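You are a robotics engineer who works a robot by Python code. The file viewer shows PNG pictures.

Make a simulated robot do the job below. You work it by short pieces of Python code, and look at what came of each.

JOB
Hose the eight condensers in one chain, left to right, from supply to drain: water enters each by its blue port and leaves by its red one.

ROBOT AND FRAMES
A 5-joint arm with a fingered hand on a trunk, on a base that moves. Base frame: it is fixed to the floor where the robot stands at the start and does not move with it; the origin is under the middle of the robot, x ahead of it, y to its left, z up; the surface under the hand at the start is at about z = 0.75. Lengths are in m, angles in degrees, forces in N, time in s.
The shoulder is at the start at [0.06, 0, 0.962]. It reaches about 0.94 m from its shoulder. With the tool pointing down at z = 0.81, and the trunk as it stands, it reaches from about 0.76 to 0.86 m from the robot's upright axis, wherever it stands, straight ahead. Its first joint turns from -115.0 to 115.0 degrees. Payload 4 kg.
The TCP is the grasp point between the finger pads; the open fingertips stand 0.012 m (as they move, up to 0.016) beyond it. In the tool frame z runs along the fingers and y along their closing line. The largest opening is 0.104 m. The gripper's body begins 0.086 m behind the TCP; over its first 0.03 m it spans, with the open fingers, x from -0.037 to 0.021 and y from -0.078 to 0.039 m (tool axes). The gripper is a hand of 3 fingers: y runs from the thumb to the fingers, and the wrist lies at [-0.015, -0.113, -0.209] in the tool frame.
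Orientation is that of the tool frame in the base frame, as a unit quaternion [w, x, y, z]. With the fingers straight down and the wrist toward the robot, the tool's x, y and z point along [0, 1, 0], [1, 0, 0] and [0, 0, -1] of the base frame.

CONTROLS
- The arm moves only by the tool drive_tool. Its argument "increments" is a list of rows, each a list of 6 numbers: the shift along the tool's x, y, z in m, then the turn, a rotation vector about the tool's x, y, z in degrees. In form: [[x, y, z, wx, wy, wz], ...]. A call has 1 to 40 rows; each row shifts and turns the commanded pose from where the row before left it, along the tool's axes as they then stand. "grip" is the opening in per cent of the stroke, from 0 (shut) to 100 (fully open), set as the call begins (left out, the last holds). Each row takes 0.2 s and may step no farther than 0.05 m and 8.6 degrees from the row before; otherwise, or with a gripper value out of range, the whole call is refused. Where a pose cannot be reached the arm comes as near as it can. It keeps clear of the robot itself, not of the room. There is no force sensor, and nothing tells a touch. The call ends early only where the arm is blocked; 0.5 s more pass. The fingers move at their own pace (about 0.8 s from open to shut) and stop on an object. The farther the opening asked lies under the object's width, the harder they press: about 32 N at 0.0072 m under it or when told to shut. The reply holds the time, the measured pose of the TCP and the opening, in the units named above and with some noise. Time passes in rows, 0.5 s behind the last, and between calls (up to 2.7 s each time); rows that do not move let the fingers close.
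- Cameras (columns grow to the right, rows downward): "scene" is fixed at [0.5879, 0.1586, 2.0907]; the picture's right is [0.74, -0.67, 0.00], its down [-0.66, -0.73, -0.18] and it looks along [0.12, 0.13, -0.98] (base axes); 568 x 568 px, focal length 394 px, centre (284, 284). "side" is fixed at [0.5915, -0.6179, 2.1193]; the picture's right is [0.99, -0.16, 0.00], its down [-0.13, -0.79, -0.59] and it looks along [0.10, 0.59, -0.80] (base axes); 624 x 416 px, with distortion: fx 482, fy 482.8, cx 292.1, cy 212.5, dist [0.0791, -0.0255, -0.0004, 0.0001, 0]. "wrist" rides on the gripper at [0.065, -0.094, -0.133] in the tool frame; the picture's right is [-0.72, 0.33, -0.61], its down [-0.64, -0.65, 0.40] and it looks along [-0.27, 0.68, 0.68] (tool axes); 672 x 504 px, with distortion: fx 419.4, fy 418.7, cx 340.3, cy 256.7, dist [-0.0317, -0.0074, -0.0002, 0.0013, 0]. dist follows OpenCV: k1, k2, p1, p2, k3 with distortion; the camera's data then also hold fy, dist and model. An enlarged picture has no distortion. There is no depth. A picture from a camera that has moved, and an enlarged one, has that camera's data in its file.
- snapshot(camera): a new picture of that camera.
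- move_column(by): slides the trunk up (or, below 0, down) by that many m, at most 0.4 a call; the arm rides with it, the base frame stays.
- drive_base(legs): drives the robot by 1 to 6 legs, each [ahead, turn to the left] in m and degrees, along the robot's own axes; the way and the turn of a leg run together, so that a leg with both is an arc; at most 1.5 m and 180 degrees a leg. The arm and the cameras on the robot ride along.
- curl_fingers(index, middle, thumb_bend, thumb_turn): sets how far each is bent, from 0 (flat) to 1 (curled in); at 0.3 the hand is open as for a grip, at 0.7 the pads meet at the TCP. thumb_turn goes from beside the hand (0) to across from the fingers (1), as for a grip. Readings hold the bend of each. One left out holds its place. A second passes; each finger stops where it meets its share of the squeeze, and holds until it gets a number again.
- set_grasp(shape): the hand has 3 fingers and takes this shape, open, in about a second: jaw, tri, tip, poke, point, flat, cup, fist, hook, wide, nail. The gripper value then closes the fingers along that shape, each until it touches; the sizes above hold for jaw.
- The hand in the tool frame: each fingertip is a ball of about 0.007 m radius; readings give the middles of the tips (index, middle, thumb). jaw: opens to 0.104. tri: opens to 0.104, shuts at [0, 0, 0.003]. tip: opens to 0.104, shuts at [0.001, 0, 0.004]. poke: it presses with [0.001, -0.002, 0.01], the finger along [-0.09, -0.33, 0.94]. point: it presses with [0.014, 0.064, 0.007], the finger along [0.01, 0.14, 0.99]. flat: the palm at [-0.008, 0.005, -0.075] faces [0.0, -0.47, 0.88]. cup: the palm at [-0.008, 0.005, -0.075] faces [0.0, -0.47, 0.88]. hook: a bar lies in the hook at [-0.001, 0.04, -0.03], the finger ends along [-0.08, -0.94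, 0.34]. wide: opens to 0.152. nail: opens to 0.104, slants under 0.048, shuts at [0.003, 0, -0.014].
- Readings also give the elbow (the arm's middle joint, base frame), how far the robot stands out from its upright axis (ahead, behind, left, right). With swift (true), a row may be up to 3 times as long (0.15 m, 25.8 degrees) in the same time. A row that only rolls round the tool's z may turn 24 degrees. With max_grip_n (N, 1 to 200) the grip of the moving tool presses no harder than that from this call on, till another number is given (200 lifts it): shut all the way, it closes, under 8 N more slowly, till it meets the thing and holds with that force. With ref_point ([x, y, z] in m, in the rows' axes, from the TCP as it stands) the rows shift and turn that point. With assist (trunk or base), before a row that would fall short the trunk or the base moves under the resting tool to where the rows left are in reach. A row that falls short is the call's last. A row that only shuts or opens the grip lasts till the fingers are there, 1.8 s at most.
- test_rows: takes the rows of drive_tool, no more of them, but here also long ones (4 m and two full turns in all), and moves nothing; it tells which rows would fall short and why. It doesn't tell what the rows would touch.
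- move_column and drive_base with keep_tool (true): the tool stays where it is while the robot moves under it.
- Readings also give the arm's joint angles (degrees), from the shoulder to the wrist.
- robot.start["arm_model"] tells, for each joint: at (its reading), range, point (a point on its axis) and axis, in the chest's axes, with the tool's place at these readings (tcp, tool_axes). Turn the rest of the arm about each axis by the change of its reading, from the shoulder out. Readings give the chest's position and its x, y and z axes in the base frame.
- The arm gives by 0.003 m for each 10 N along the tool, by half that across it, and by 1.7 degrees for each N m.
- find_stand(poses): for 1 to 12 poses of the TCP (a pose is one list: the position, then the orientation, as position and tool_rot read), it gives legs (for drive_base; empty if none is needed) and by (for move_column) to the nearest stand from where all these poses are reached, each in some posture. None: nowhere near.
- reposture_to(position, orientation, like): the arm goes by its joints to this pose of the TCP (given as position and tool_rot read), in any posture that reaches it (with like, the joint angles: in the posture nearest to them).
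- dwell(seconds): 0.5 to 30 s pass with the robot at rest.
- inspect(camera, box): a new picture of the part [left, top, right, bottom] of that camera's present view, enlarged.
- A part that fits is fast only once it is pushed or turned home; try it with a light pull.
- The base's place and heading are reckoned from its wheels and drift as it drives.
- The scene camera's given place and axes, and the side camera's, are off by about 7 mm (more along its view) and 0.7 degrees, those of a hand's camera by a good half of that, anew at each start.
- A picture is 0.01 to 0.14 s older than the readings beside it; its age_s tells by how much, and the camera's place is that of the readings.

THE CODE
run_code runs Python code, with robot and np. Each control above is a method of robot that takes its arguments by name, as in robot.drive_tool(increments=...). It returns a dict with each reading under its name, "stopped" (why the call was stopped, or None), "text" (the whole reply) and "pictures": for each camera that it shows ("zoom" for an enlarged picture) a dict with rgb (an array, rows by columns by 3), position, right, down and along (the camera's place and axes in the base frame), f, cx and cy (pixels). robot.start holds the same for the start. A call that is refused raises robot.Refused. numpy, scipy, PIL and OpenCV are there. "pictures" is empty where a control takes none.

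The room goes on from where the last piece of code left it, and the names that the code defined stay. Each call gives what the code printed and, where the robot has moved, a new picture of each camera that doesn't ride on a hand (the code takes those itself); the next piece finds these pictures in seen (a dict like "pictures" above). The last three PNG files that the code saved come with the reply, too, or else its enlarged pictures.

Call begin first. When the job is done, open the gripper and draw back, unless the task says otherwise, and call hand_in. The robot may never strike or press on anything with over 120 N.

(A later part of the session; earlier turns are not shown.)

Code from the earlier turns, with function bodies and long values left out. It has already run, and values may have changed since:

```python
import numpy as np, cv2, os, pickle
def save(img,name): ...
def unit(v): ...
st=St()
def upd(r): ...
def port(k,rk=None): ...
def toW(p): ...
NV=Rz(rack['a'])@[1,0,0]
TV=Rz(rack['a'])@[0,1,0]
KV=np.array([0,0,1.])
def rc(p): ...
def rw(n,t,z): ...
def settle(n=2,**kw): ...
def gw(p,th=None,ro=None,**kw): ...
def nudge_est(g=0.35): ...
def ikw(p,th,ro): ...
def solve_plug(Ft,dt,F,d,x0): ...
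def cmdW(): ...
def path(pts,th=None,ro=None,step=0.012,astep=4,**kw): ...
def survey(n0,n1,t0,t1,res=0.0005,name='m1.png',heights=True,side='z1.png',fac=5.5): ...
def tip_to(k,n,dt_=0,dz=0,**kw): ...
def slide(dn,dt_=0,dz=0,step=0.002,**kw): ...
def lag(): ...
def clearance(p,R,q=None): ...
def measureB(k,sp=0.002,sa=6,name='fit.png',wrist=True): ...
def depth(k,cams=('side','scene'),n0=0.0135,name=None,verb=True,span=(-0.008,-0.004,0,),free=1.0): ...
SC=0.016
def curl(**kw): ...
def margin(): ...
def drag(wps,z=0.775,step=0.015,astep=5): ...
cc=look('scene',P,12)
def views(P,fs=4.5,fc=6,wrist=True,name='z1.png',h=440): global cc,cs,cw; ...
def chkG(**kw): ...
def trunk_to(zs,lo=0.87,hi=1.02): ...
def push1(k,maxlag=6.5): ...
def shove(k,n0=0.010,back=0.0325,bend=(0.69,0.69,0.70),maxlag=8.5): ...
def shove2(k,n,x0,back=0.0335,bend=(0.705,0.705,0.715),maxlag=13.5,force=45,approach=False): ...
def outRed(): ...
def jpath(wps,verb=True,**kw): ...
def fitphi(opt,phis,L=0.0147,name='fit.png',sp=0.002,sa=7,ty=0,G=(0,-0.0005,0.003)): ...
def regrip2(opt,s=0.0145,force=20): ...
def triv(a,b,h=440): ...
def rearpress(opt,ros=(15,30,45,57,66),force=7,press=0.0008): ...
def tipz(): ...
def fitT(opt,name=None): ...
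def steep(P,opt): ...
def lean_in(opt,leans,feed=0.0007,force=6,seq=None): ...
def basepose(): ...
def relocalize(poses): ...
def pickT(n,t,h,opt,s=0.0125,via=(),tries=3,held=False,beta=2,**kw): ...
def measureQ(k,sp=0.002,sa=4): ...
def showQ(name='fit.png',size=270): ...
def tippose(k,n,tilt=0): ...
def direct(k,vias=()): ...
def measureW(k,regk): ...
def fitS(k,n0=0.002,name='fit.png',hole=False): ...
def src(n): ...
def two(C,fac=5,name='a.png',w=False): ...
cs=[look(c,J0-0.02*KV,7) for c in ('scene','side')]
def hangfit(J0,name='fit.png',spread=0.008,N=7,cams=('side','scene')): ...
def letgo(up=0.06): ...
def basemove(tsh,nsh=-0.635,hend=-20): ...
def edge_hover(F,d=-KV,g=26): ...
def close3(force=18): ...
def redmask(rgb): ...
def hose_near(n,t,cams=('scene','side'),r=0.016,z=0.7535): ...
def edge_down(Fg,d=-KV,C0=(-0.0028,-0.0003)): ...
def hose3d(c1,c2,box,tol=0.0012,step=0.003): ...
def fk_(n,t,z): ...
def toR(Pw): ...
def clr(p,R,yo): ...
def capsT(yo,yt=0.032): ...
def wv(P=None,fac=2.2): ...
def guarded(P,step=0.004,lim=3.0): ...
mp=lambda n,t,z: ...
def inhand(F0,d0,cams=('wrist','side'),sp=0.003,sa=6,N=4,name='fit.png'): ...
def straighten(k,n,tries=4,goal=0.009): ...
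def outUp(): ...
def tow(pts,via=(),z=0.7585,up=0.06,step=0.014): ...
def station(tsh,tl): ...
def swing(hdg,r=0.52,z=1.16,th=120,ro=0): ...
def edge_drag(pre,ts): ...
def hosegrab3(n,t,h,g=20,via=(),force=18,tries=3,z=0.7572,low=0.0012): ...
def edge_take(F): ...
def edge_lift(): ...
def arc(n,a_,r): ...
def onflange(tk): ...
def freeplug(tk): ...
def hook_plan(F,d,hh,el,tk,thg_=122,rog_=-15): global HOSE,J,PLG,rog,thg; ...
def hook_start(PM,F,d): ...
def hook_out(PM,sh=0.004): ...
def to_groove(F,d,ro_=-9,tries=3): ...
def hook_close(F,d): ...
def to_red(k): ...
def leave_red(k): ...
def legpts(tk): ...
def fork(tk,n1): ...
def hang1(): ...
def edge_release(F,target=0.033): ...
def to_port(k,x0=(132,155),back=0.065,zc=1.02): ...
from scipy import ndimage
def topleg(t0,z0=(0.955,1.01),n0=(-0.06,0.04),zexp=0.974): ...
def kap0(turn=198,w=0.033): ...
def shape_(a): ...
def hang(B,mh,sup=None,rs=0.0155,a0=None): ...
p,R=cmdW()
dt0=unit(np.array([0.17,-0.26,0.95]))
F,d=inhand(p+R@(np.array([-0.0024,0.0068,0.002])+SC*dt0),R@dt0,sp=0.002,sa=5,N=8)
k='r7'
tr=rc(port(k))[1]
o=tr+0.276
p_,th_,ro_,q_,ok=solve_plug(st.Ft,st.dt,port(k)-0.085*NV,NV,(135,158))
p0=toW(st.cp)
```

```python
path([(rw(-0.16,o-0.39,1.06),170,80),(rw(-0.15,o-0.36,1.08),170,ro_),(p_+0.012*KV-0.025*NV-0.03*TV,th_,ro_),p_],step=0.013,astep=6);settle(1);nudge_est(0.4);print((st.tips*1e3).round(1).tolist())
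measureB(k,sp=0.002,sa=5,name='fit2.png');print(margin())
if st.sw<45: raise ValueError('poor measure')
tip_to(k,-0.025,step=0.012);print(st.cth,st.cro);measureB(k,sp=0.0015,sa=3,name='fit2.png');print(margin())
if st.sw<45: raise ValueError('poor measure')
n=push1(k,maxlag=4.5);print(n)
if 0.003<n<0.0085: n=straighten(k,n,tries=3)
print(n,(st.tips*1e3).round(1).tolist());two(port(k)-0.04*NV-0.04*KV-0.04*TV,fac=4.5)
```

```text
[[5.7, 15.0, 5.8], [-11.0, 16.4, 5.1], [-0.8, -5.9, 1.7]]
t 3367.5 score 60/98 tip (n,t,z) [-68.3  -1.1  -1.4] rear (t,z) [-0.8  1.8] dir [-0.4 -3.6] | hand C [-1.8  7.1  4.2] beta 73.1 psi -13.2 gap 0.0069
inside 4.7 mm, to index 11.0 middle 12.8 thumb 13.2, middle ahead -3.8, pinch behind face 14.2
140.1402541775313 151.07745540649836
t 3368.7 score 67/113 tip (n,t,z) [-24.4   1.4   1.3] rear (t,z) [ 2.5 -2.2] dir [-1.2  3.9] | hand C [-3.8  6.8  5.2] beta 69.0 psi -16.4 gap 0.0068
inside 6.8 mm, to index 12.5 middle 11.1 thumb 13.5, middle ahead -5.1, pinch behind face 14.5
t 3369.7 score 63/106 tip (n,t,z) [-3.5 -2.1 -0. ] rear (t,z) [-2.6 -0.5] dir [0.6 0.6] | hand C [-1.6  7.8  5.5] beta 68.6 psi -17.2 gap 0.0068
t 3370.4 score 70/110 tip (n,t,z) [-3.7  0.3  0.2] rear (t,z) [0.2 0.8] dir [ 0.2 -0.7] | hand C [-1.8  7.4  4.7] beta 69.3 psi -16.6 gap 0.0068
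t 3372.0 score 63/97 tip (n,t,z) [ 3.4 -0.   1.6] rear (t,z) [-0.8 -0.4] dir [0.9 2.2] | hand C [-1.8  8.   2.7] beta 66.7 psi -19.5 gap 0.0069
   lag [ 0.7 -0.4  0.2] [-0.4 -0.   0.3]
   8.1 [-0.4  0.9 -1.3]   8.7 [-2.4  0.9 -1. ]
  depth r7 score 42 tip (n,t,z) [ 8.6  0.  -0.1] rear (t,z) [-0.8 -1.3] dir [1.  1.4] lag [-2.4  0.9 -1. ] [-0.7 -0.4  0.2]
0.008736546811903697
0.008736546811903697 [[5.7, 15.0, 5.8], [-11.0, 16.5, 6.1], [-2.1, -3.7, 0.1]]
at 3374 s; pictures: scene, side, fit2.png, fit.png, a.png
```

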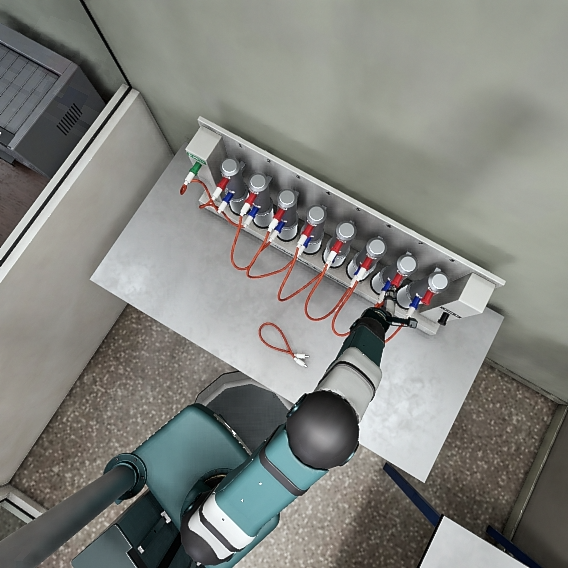

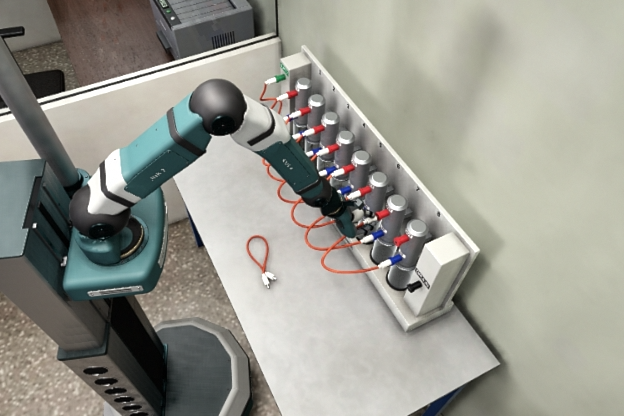

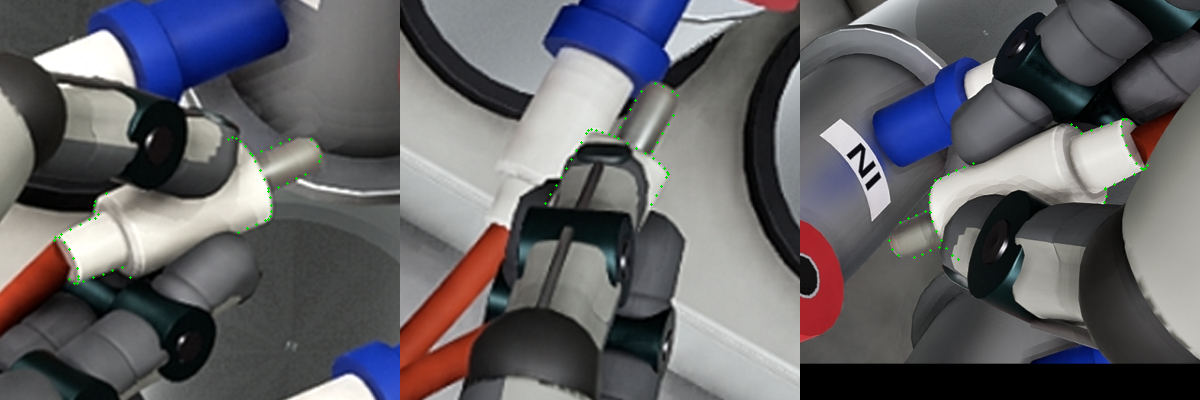

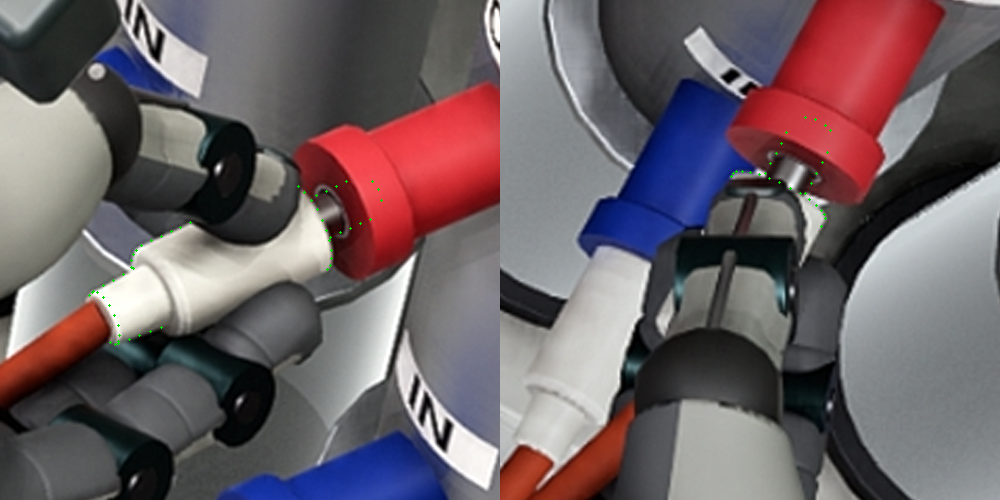

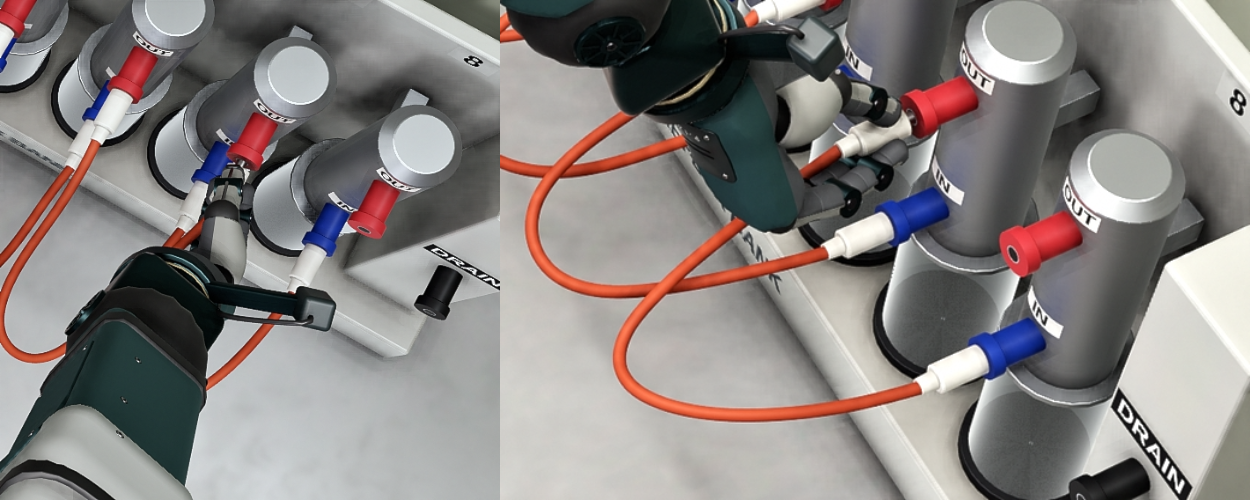

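```python
curl(index=0.56,middle=0.55,thumb_bend=0.60)
n=depth(k,n0=n,span=(0,),verb=True)
n=shove2(k,n,(st.cth,st.cro));print(n)
if n>0.0135:
    outUp();st.occ=False
    path([(rw(-0.22,-0.85,1.12),140,80),(rw(-0.22,-0.92,1.08),125,0)],step=0.03,astep=8,grip=30,max_grip_n=15)
    for kk in ('r7','b8'): depth(kk,span=(0,))
    views(rw(-0.08,-0.69,0.97),fs=5,fc=5.5,wrist=False)
```

```text
curl {'index': 0.56, 'middle': 0.55, 'thumb_bend': 0.6} [0.57, 0.55, 0.58, 1.0] [[6.0, 25.0, 4.6], [-10.8, 25.9, 4.0], [-4.8, -22.8, 1.7]] gap 0.0332 None
  depth r7 score 102 tip (n,t,z) [ 8.6  0.2 -0.2] rear (t,z) [ 0.1 -1. ] dir [0.1 0.8] lag [ 1.2  0.4 -0.5] [-0.5 -0.4  0.3]
   curl {'index': 0.705, 'middle': 0.705, 'thumb_bend': 0.715} [0.68, 0.67, 0.69, 1.0] [[6.5, 6.7, 5.0], [-10.4, 9.1, 6.4], [-1.4, -6.5, 2.0]] gap 0.0017 None
   lag [ 0.8 -0.3  0.1] [-0.6  0.5  0.1]
   8.7 [-1.9  1.  -1.1]   9.1 [-3.9  2.3  0.3]   9.9 [-5.6  2.7 -0.2]   10.0 [-7.7  2.9  0. ]   13.7 [-6.2  1.5 -1.9]   13.9 [-8.2  2.1 -0.3][[4.7, 10.6, 4.7], [-11.1, 5.9, 5.3], [0.6, -7.5, 2.9]]
   curl {'index': 0.56, 'middle': 0.56, 'thumb_bend': 0.56} [0.57, 0.56, 0.55, 1.0] [[5.8, 25.0, 4.1], [-11.0, 25.4, 3.4], [-2.1, -26.2, 3.2]] gap 0.0364 None
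  depth r7 score 142 tip (n,t,z) [14.   0.1  0.1] rear (t,z) [-0.9 -1.1] dir [1.1 1.3] lag [1.9 0.4 0. ] [-0.6 -0.4 -0.1]
0.013975294331993337
  depth r7 score 170 tip (n,t,z) [14.   0.1  0.1] rear (t,z) [-0.8 -1.2] dir [1.  1.5] lag [-1.1  1.9  2.8] [ 0.3 -0.2 -0.3]
  depth b8 score 129 tip (n,t,z) [14.3 -0.4  0.3] rear (t,z) [ 1.4 -2.1] dir [-2.   2.7] lag [-1.1  1.9  2.8] [ 0.3 -0.2 -0.3]
at 3391 s; pictures: scene, side, fit2.png, fit.png, z1.png
```

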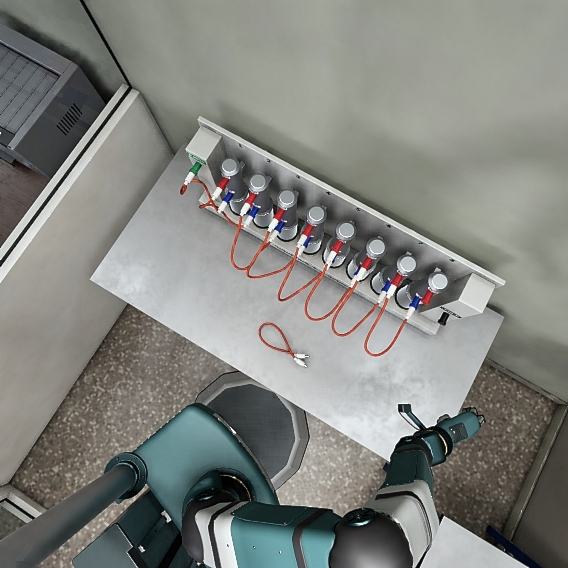

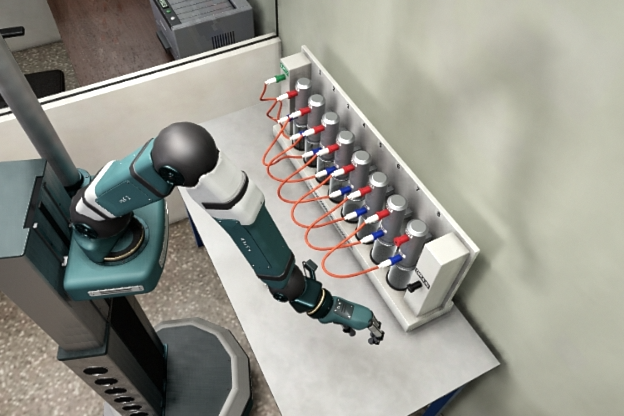

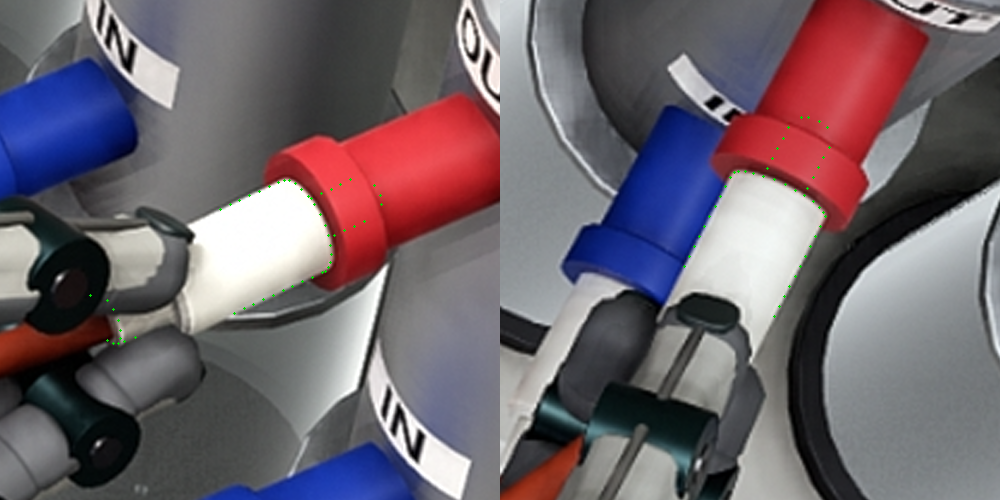

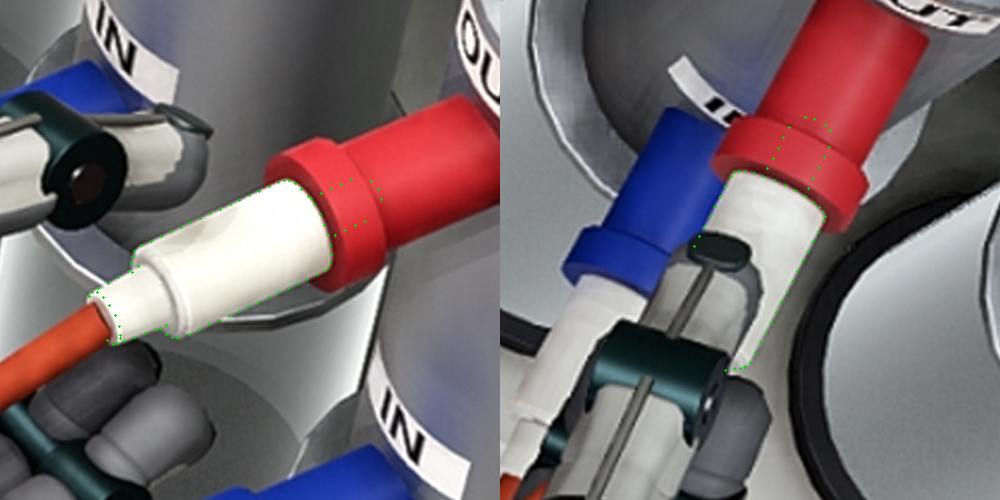

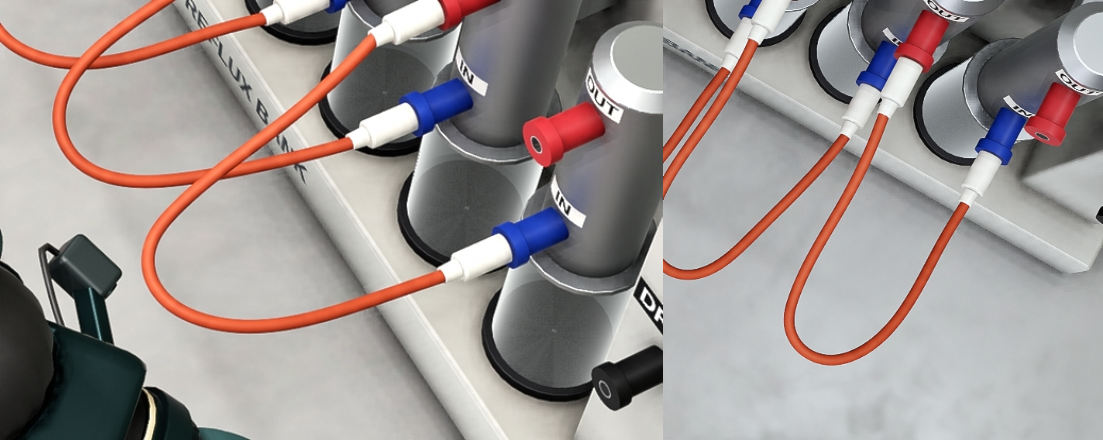

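```python
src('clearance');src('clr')
Q=hose3d(cs,cc,((-0.21,-0.04),(-0.75,-0.63),(0.88,1.07)),step=0.002)
I=np.round((Q-Q.min(0))/0.002).astype(int);A=np.zeros(I.max(0)+1,bool);A[tuple(I.T)]=1;L,m=ndimage.label(A,np.ones((3,3,3)));l=L[tuple(I.T)]
for i in range(1,m+1):
    s=Q[l==i]
    if len(s)>40: print(i,len(s),s.min(0).round(3),s.max(0).round(3))
big=np.argmax(np.bincount(l));S=Q[l==big]
for n_ in np.arange(-0.05,-0.2,-0.015):
    s=S[abs(S[:,0]-n_)<0.0015]
    if len(s):
        lo=s[s[:,1]<s[:,1].mean()];hi=s[s[:,1]>=s[:,1].mean()];print(round(n_,3),lo.mean(0).round(3),hi.mean(0).round(3))
```

```text
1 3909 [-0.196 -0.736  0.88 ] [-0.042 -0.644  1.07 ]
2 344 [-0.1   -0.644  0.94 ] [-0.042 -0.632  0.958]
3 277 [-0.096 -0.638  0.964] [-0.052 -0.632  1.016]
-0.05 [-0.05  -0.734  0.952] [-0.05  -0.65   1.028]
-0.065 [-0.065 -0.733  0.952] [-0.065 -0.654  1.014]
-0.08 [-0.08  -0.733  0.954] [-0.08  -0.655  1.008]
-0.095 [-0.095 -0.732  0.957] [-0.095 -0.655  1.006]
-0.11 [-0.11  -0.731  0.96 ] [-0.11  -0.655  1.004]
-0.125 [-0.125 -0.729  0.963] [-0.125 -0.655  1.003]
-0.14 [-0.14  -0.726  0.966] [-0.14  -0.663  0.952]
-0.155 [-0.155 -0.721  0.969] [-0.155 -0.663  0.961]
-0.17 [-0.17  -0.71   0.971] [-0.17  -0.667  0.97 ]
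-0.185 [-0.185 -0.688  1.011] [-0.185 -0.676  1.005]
at 3391 s; pictures: none, as the robot has not moved
```

```python
path([(rw(-0.28,-0.84,0.96),138,0),(rw(-0.29,-0.70,0.86),143,0),(rw(-0.28,-0.46,0.82),143,0)],step=0.03,astep=7,grip=0,max_grip_n=8)
P=rw(-0.276,-0.446,0.7635);path([P+0.02*KV],step=0.015);settle(1);nudge_est(0.4);l0=lag()[0][2]
gw(P,step=0.005,verb=False);print(l0,lag()[0]);a=wv()
if lag()[0][2]-l0<2.5:
    for g in (25,45,65,85,100): settle(1,grip=g)
    print(lag()[0]);b=wv();save(np.hstack([a,b]),'w.png')
gw(P+0.07*KV,step=0.012,verb=False);path([rw(-0.29,-0.64,0.86)],step=0.03,grip=30)
survey(-0.38,-0.14,-0.62,-0.32,res=0.0005,side=None)
```

```text
1.1 [-0.2 -0.2  1. ]
[-0.8 -0.5  0.1]
at 3412 s; pictures: scene, side, w.png, m1.png
```

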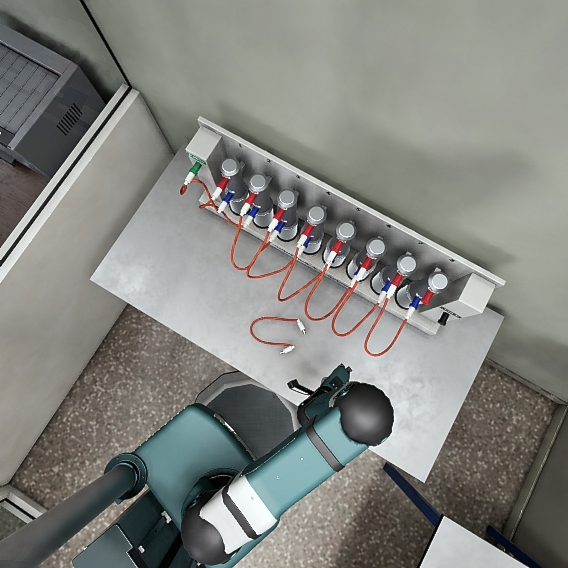

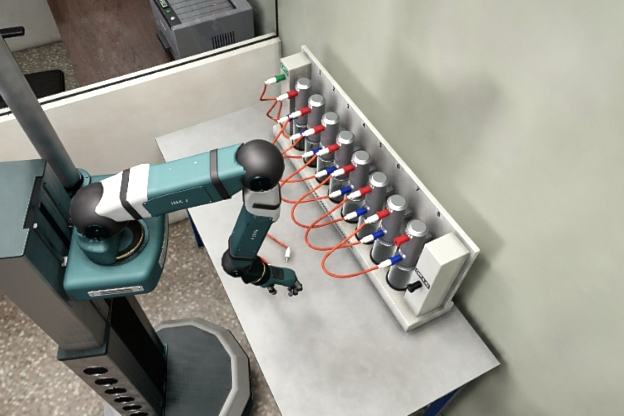

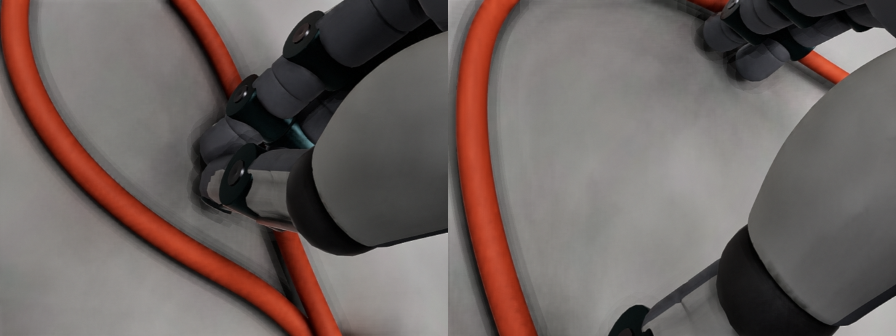

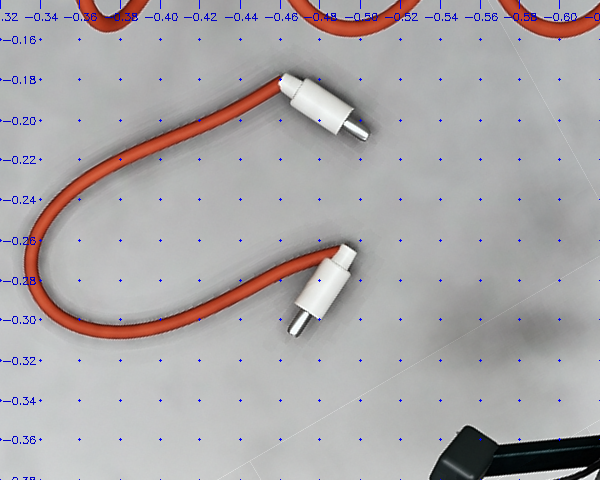

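```python
n,t,h=hose_near(-0.288,-0.438)
ok=hosegrab3(n,t,h,via=[(rw(-0.29,-0.50,0.83),143,0)],low=0.0016);print(ok)
if ok:
    drag([(n,t,h),(-0.28,-0.385,116),(-0.30,-0.365,116),(-0.345,-0.385,110),(-0.335,-0.46,100),(-0.315,-0.58,88),(-0.30,-0.72,76),(-0.30,-0.83,68),(-0.32,-0.89,60)],z=0.764,step=0.016);print((st.tips*1e3).round(1).tolist())
    two(rw(-0.30,-0.90,0.76),fac=4)
```

```text
scene [-0.2873 -0.4376] h 117 rel 13 width 6.7 len 31.7
   side [-0.2842 -0.4356] h 123 rel 18 width 2.1 len 16.5
rel 13 th 142 ro -18 x el -11 y el -0 hx 117 [-33.  88. 114. -61.] True (0.0048, 'hand[6, -32, -14]', 'table')
lag 0.4 [-0.3 -0.4  2.3]
width 18.4
True
[[3.7, 5.8, -13.8], [-9.2, -2.3, -58.7], [2.0, -11.3, -14.8]]
at 3431 s; pictures: scene, side, w.png, a.png
```

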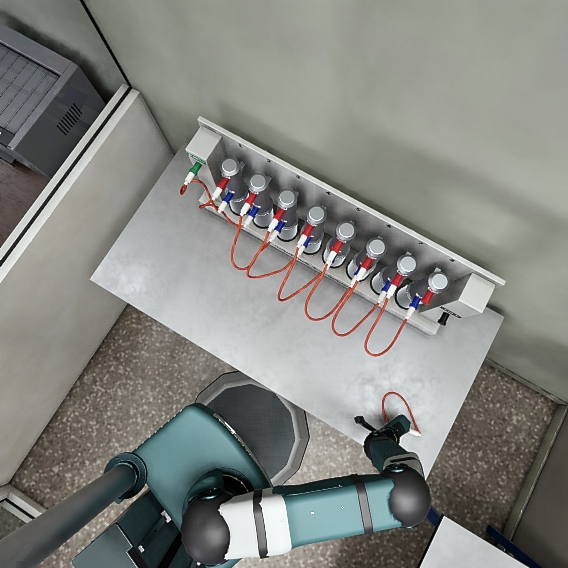

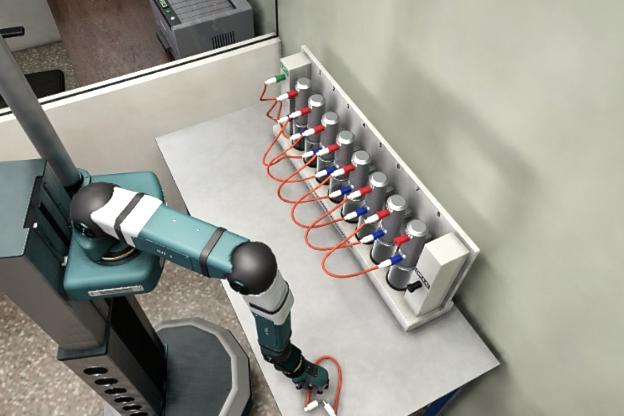

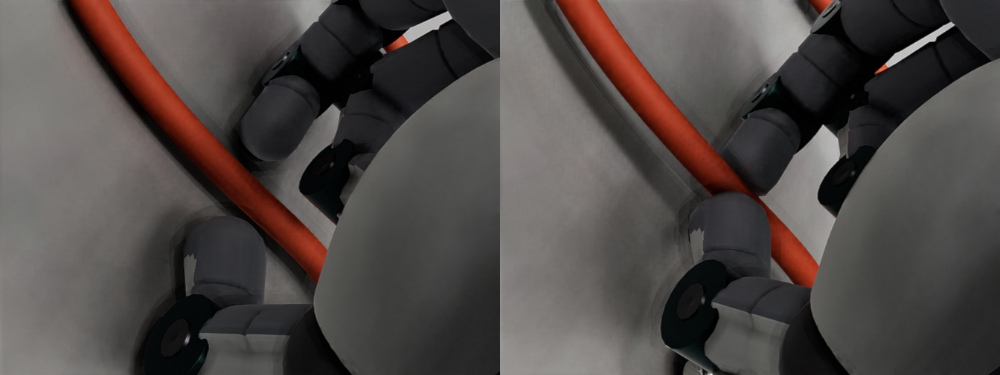

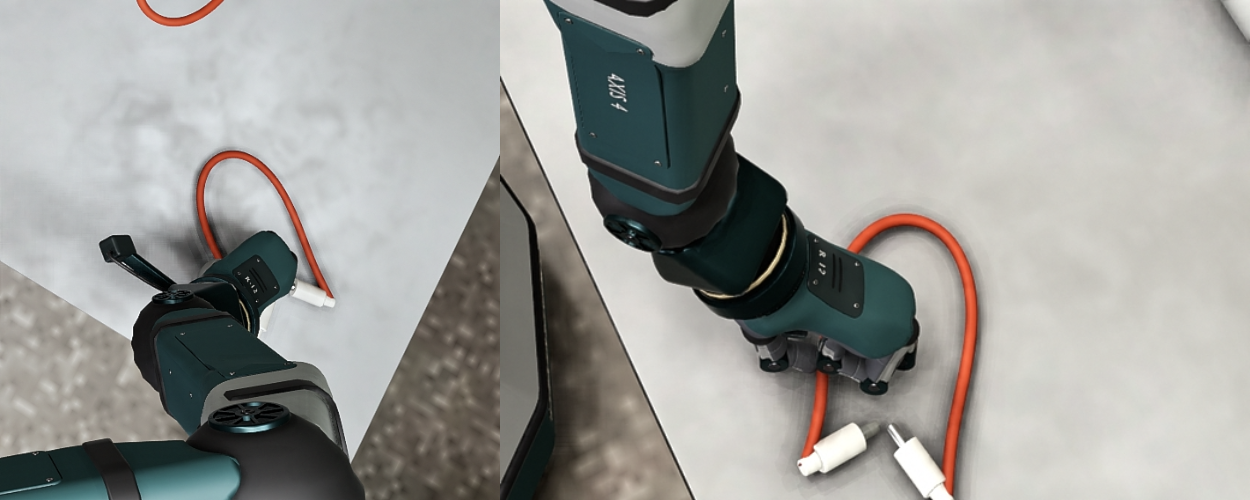

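```python
drag([(-0.315,-0.83,62),(-0.335,-0.79,58),(-0.40,-0.764,46),(-0.436,-0.762,39)],z=0.764,step=0.014)
drag([(-0.400,-0.784,40)],z=0.760,step=0.008);upd(robot.dwell(seconds=4));F,d=hang1()
for tx in (0,5,12):
    dt0=unit(np.array([np.sin(np.radians(tx)),-0.26,0.95]));Ft0=np.array([-0.002,0.007,0.006])+SC*dt0
    for kk in ('r8','drain'):
        p_,th_,ro_,q_,ok=solve_plug(Ft0,dt0,port(kk)-0.005*NV,NV,(140,145));print(tx,kk,round(th_),round(ro_),q_.round(),ok,clearance(p_,ikw(p_,th_,ro_)[0],q_))
```

```text
score 89 F [-0.4546 -0.816   0.7247] J [-0.4546 -0.816   0.7622] (np.float64(18.8), np.float64(-90.0))
[-0.4541 -0.8138  0.7175]
0 r8 140 155 [ -0.  48.   0. 107.   0. -15. 155.] True (0.0414, 'hand[-8, -30, -14]', 'r8')
0 drain 137 145 [  7.  66.   0.  92.   0. -22. 145.] True (0.0414, 'hand[-8, -30, -14]', 'drain')
5 r8 140 149 [ -0.  48.   0. 107.   0. -15. 149.] True (0.0417, 'hand[-8, -30, -14]', 'r8')
5 drain 137 138 [  8.  66.   0.  92.   0. -22. 138.] True (0.0417, 'hand[-8, -30, -14]', 'drain')
12 r8 140 140 [  0.  48.   0. 106.   0. -14. 140.] True (0.0416, 'hand[6, -32, -14]', 'r8')
12 drain 137 129 [  8.  66.   0.  92.   0. -21. 129.] True (0.0416, 'hand[6, -32, -14]', 'drain')
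at 3441 s; pictures: scene, side, fit.png, a.png
```

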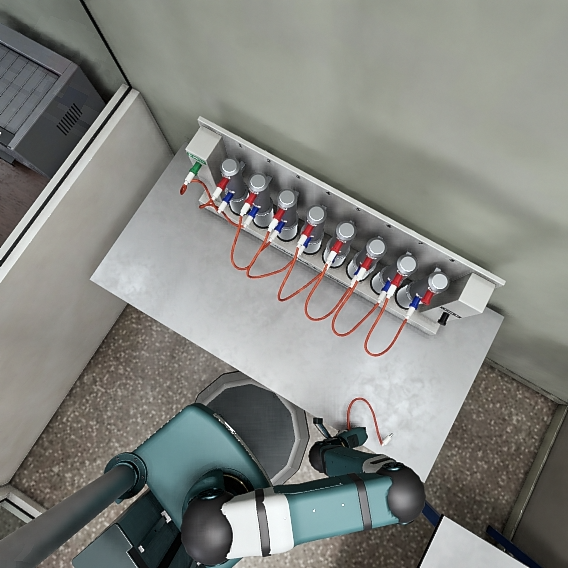

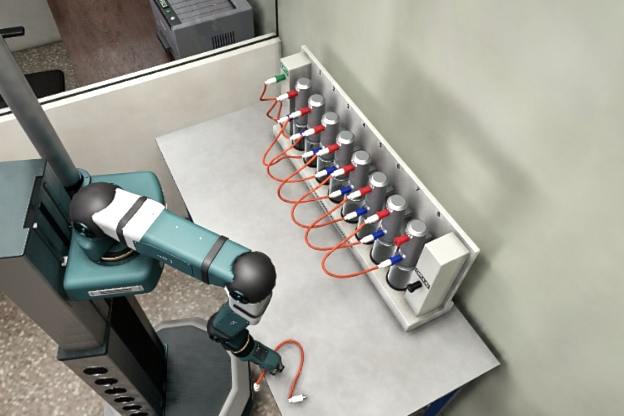

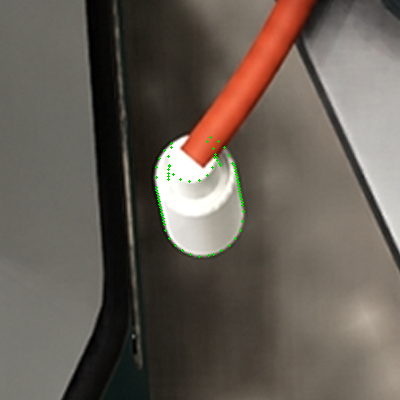

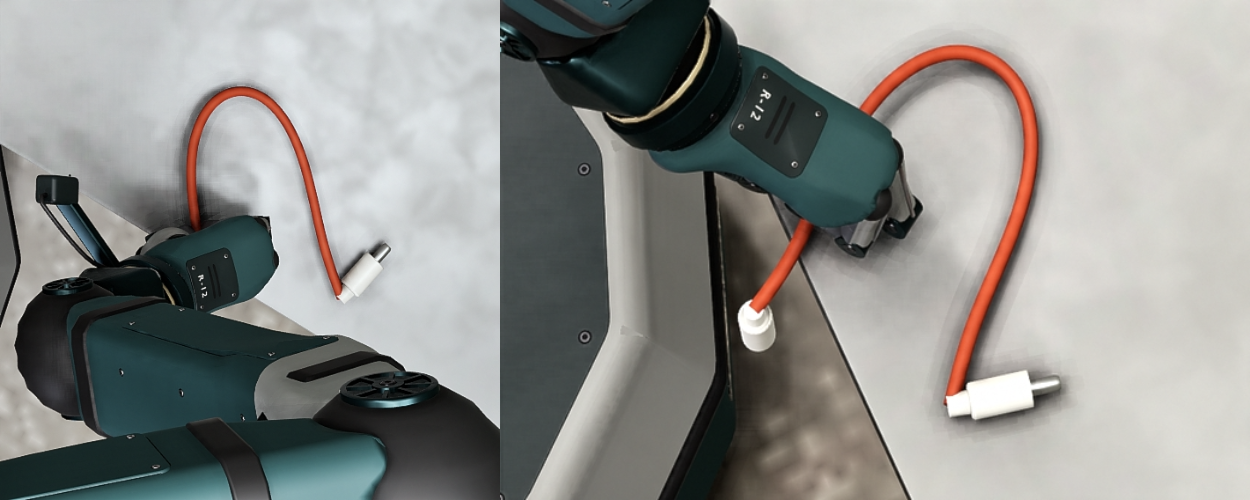

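```python
F,d=edge_release(F,target=0.0345);ov=-0.424-rc(F)[0];print(ov)
if st.sw>95 and 0.027<ov<0.038:
    path([(rw(-0.42,rc(F)[1]+0.03,0.83),143,0)],step=0.03,astep=7);edge_take(F)
```

```text
score 87 F [-0.455  -0.8213  0.718 ] J [-0.4551 -0.8213  0.7555] (np.float64(-42.9), np.float64(-89.8))
0.03101902207119439
at 3451 s; pictures: scene, side, fit.png, a.png
```

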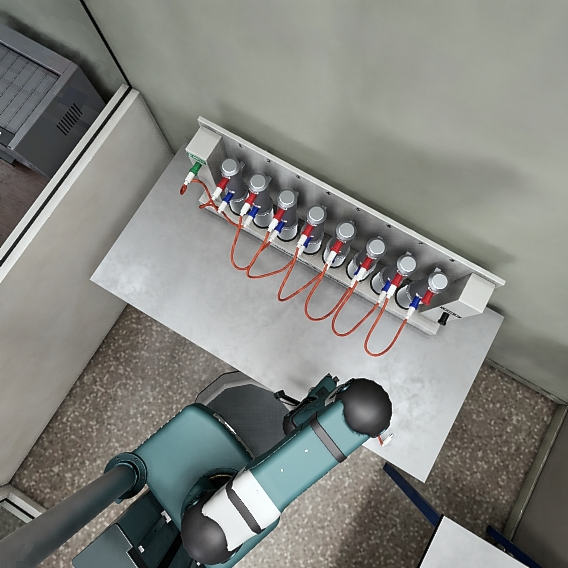

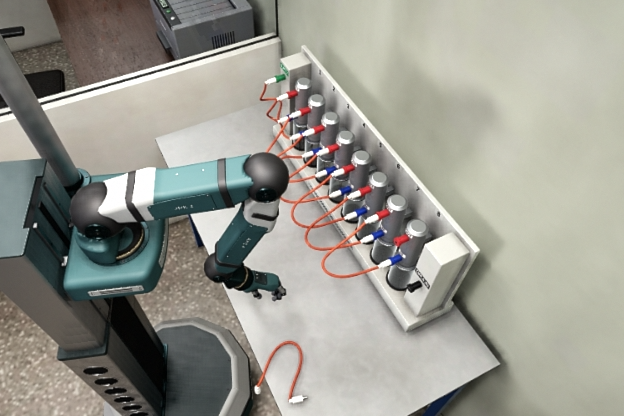

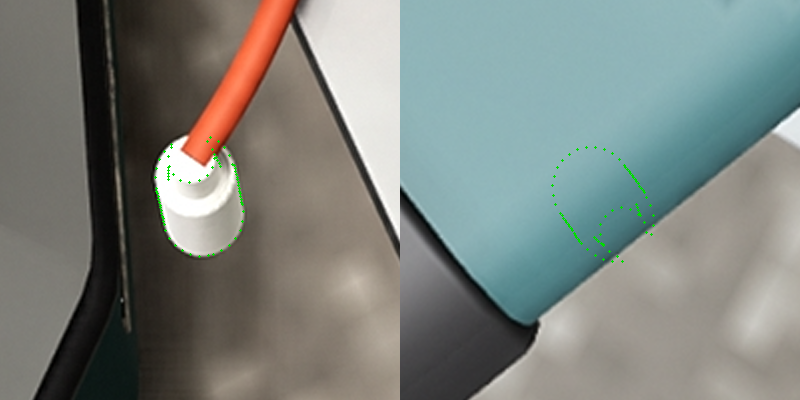

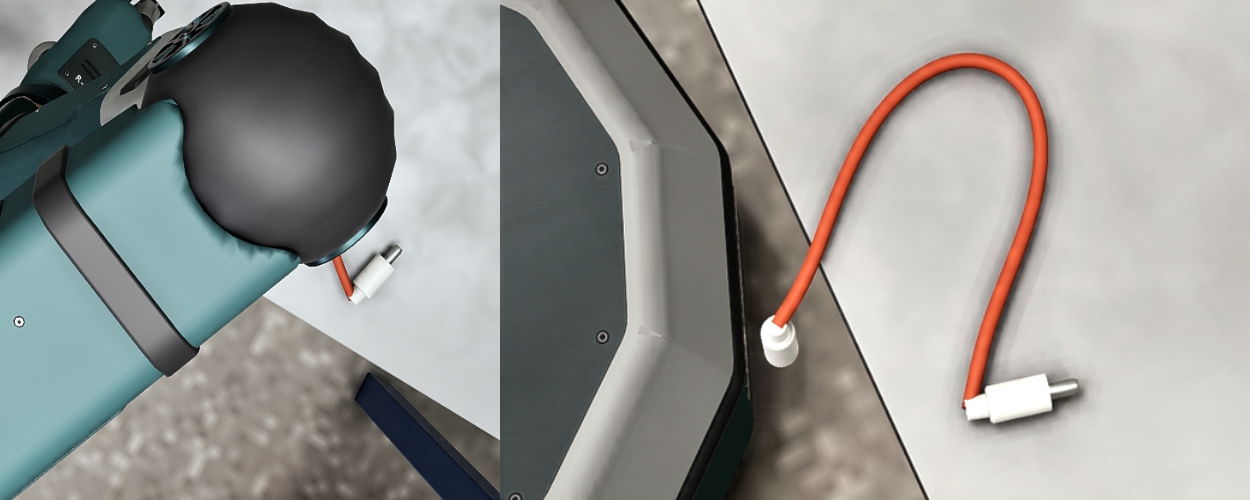

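```python
path([(rw(-0.33,-0.57,0.84),143,0)],step=0.03,astep=7)
F,d=hangfit(F-0.0375*d,spread=0.006,N=8);ov=-0.424-rc(F)[0];print(ov)
if st.sw>95 and 0.027<ov<0.038:
    path([(rw(-0.42,rc(F)[1]+0.03,0.83),143,0)],step=0.03,astep=7);edge_take(F)
```

```text
score 110 F [-0.4546 -0.8195  0.7115] J [-0.4546 -0.8194  0.749 ] (np.float64(-51.8), np.float64(-89.9))
0.030609259282727286
wrist score 82 diff [-0.7  1.5  1.1] depth -1.6 (np.float64(-93.9), np.float64(-89.6))
shift [-0.7  0.8] [[6.0, 22.0, 3.6], [-11.8, 21.2, 4.2], [-0.3, -21.7, 3.5]]
lag [-3.4  1.3  2.8] [-3.3  1.7  2.7] [-3.6  2.   3.5]
  t 3460.4 score 51 C [-0.5  2.7  6.3] tilt x 0.5 y -0.4 tips [[5.6, 19.3, 3.8], [-10.8, 20.3, 3.9], [0.5, -21.0, 3.3]] gap 0.0237
recentred [2.2894 2.9926 0.    ] [-3.8  0.9  3. ]
   curl {'index': 0.66, 'middle': 0.66} [0.65, 0.66, 0.61, 1.0] [[6.5, 12.8, 3.8], [-11.8, 13.7, 3.5], [0.5, -21.0, 3.3]] gap 0.0194 None
   curl {'thumb_bend': 0.73} [0.6, 0.62, 0.72, 1.0] [[6.7, 17.0, 5.9], [-11.7, 15.8, 4.8], [2.2, -3.4, 1.3]] gap 0.0064 None
score 36 C [-4.8  5.9  4.1] tilt x 4.5 y -13.8 tip [-0.4528 -0.8189  0.6979] [[6.7, 17.0, 5.9], [-11.7, 15.8, 4.8], [2.2, -3.4, 1.3]]
   inside 8.9 mm, to index 16.1 middle 11.9 thumb 12.0, middle ahead -2.2, pinch behind face 16.0
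[-3.8  0.9  3. ]
at 3464 s; pictures: scene, side, fit2.png, fit.png
```

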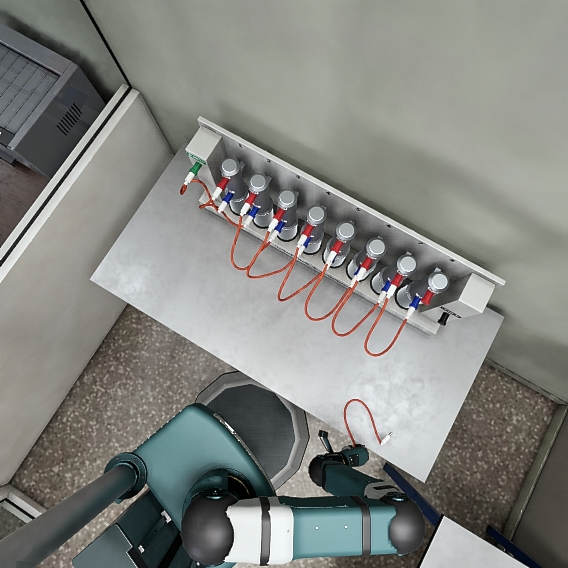

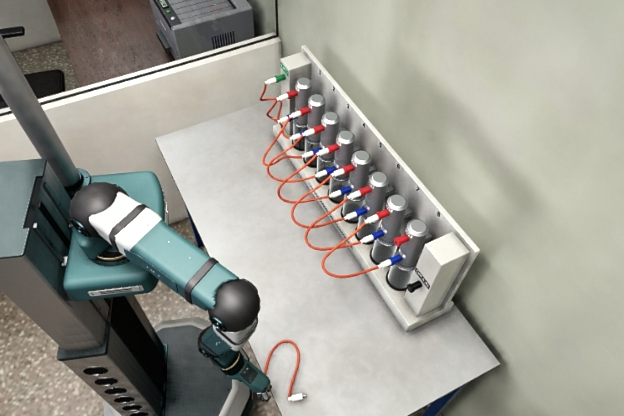

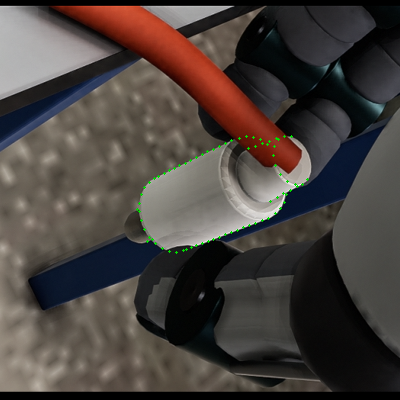

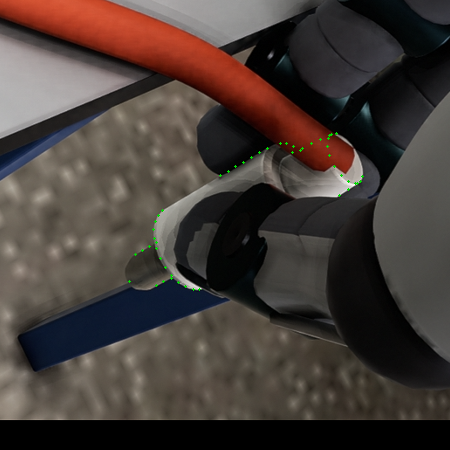

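```python
slide(-0.003,0,0,step=0.004);edge_lift();k='r8'
p_,th_,ro_,q_,ok=solve_plug(st.Ft,st.dt,port(k)-0.084*NV,NV,(138,150));print('port pose',round(th_),round(ro_),q_.round(),ok,rc(p_))
if not ok: raise ValueError('no pose')
path([(rw(-0.34,-0.83,0.95),143,0),(rw(-0.30,-0.87,1.08),152,0),(rw(-0.29,-0.88,1.11),172,0)],step=0.022,astep=5)
path([(rw(-0.28,-0.88,1.11),172,ro_)],step=0.02,astep=7)
path([(rw(-0.19,-0.84,1.09),th_,ro_),p_-0.01*NV-0.05*TV+0.015*KV,p_],step=0.016,astep=5);settle(2);nudge_est(0.4);print(st.worst,(st.tips*1e3).round(1).tolist())
measureB(k,name='fit2.png');print(margin())
two(port(k)-0.06*NV-0.04*TV-0.09*KV,4)
```

```text
[[7.4, 14.3, 4.7], [-11.4, 15.0, 5.4], [-1.1, -6.1, 2.0]]
score 57 C [-4.5  5.8  6.3] tilt x 4.2 y -12.0 tip [-0.397  -0.7899  0.8035] [[7.4, 14.3, 4.7], [-11.4, 15.0, 5.4], [-1.1, -6.1, 2.0]]
   inside 8.0 mm, to index 14.5 middle 11.1 thumb 13.0, middle ahead -1.3, pinch behind face 17.9
port pose 135 144 [  3.  44.   0. 124.   0. -33. 144.] True [-0.1046 -0.7372  1.0589]
(0.1018, 'hand[-8, -30, -14]', 'r7') [[6.8, 15.1, 4.8], [-11.4, 15.0, 5.4], [-2.5, -6.4, 1.5]]
t 3482.7 score 75/118 tip (n,t,z) [-66.   -2.8  -4.1] rear (t,z) [-3.9 -0.9] dir [ 1.3 -3.6] | hand C [-2.   7.3 10.2] beta 80.6 psi -9.3 gap 0.0085
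inside 5.6 mm, to index 11.3 middle 11.5 thumb 14.9, middle ahead 0.1, pinch behind face 21.6
at 3484 s; pictures: scene, side, fit2.png, a.png
```

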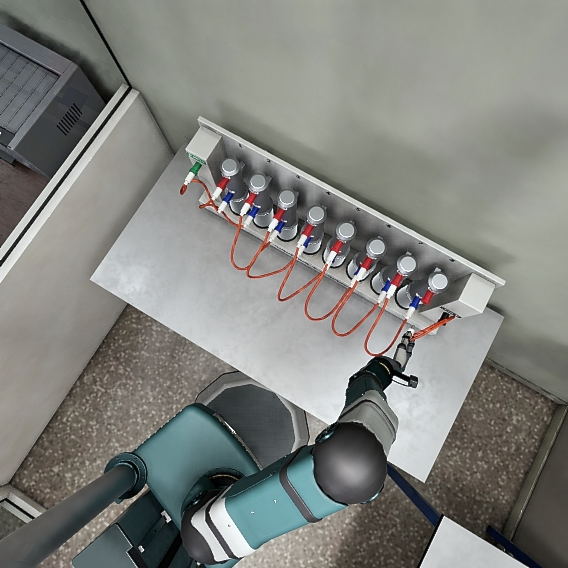

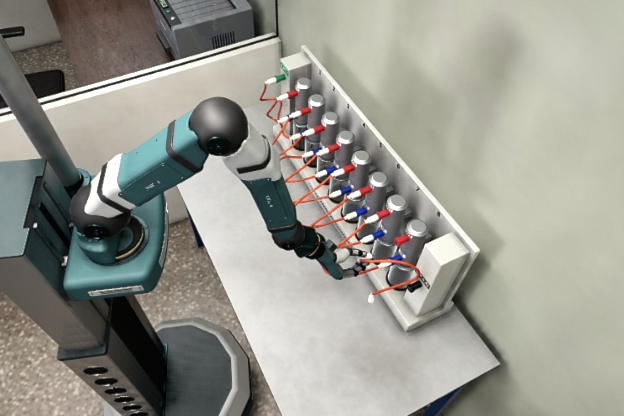

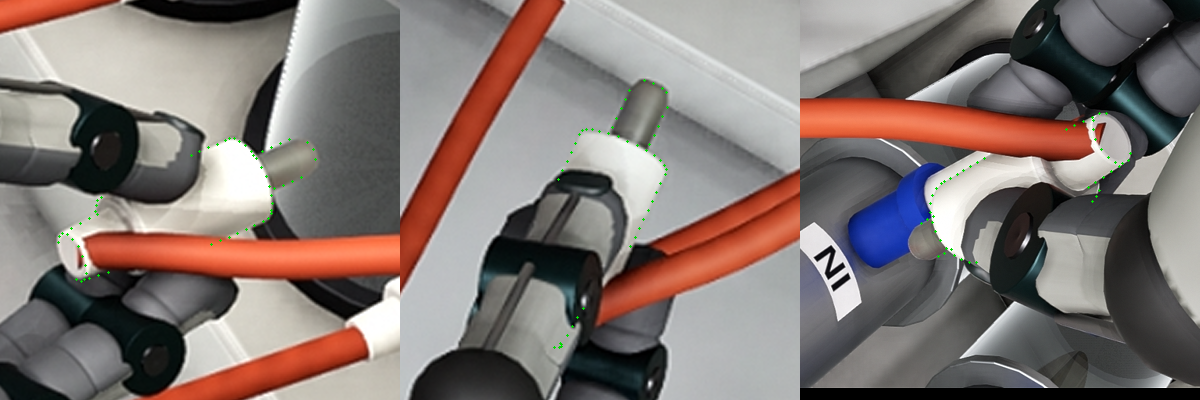

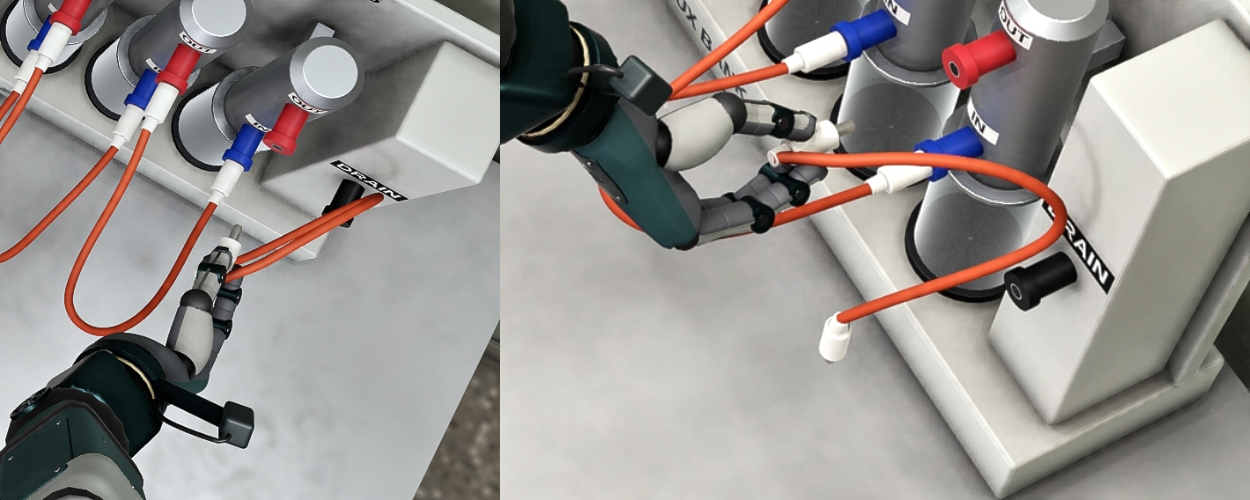

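```python
tip_to(k,-0.03,step=0.01);measureB(k,name=None);print(margin())
if st.sw>45:
    n=push1(k);print(n)
    if 0.002<n<0.0085: n=straighten(k,n,tries=3)
    print(n,(st.tips*1e3).round(1).tolist())
two(port(k)-0.03*NV-0.04*TV-0.09*KV,4.5)
```

```text
t 3485.4 score 86/128 tip (n,t,z) [-29.4  -0.2  -0.9] rear (t,z) [ 0. -0.] dir [-0.2 -1. ] | hand C [-2.1  7.6 10.9] beta 81.6 psi -8.3 gap 0.0086
inside 5.8 mm, to index 11.2 middle 11.2 thumb 15.2, middle ahead 0.4, pinch behind face 22.3
t 3487.2 score 91/142 tip (n,t,z) [-4.2 -0.1 -1. ] rear (t,z) [ 0.7 -0.5] dir [-0.9 -0.6] | hand C [-2.7  8.1 10.8] beta 82.3 psi -7.4 gap 0.0086
t 3489.3 score 83/134 tip (n,t,z) [ 3.4 -0.1  0.4] rear (t,z) [-0.6 -0.7] dir [0.5 1.2] | hand C [-2.1  9.1  8.8] beta 80.4 psi -9.4 gap 0.0086
   lag [ 0.1 -0.8 -3.4] [-0.4 -0.3 -0.1]
   8.0 [-1.2 -0.  -2.5]   8.9 [-3.1  0.3 -2.4]   9.6 [-5.7  0.4 -2.4]
  depth r8 score 59 tip (n,t,z) [ 9.6 -0.3  0.6] rear (t,z) [ 1.2 -0. ] dir [-1.7  0.7] lag [-5.7  0.4 -2.4] [-0.7 -0.5  0.2]
0.00964429852976551
0.00964429852976551 [[6.8, 15.1, 4.8], [-9.9, 16.0, 4.9], [-2.5, -6.4, 1.5]]
at 3492 s; pictures: scene, side, fit.png, a.png
```

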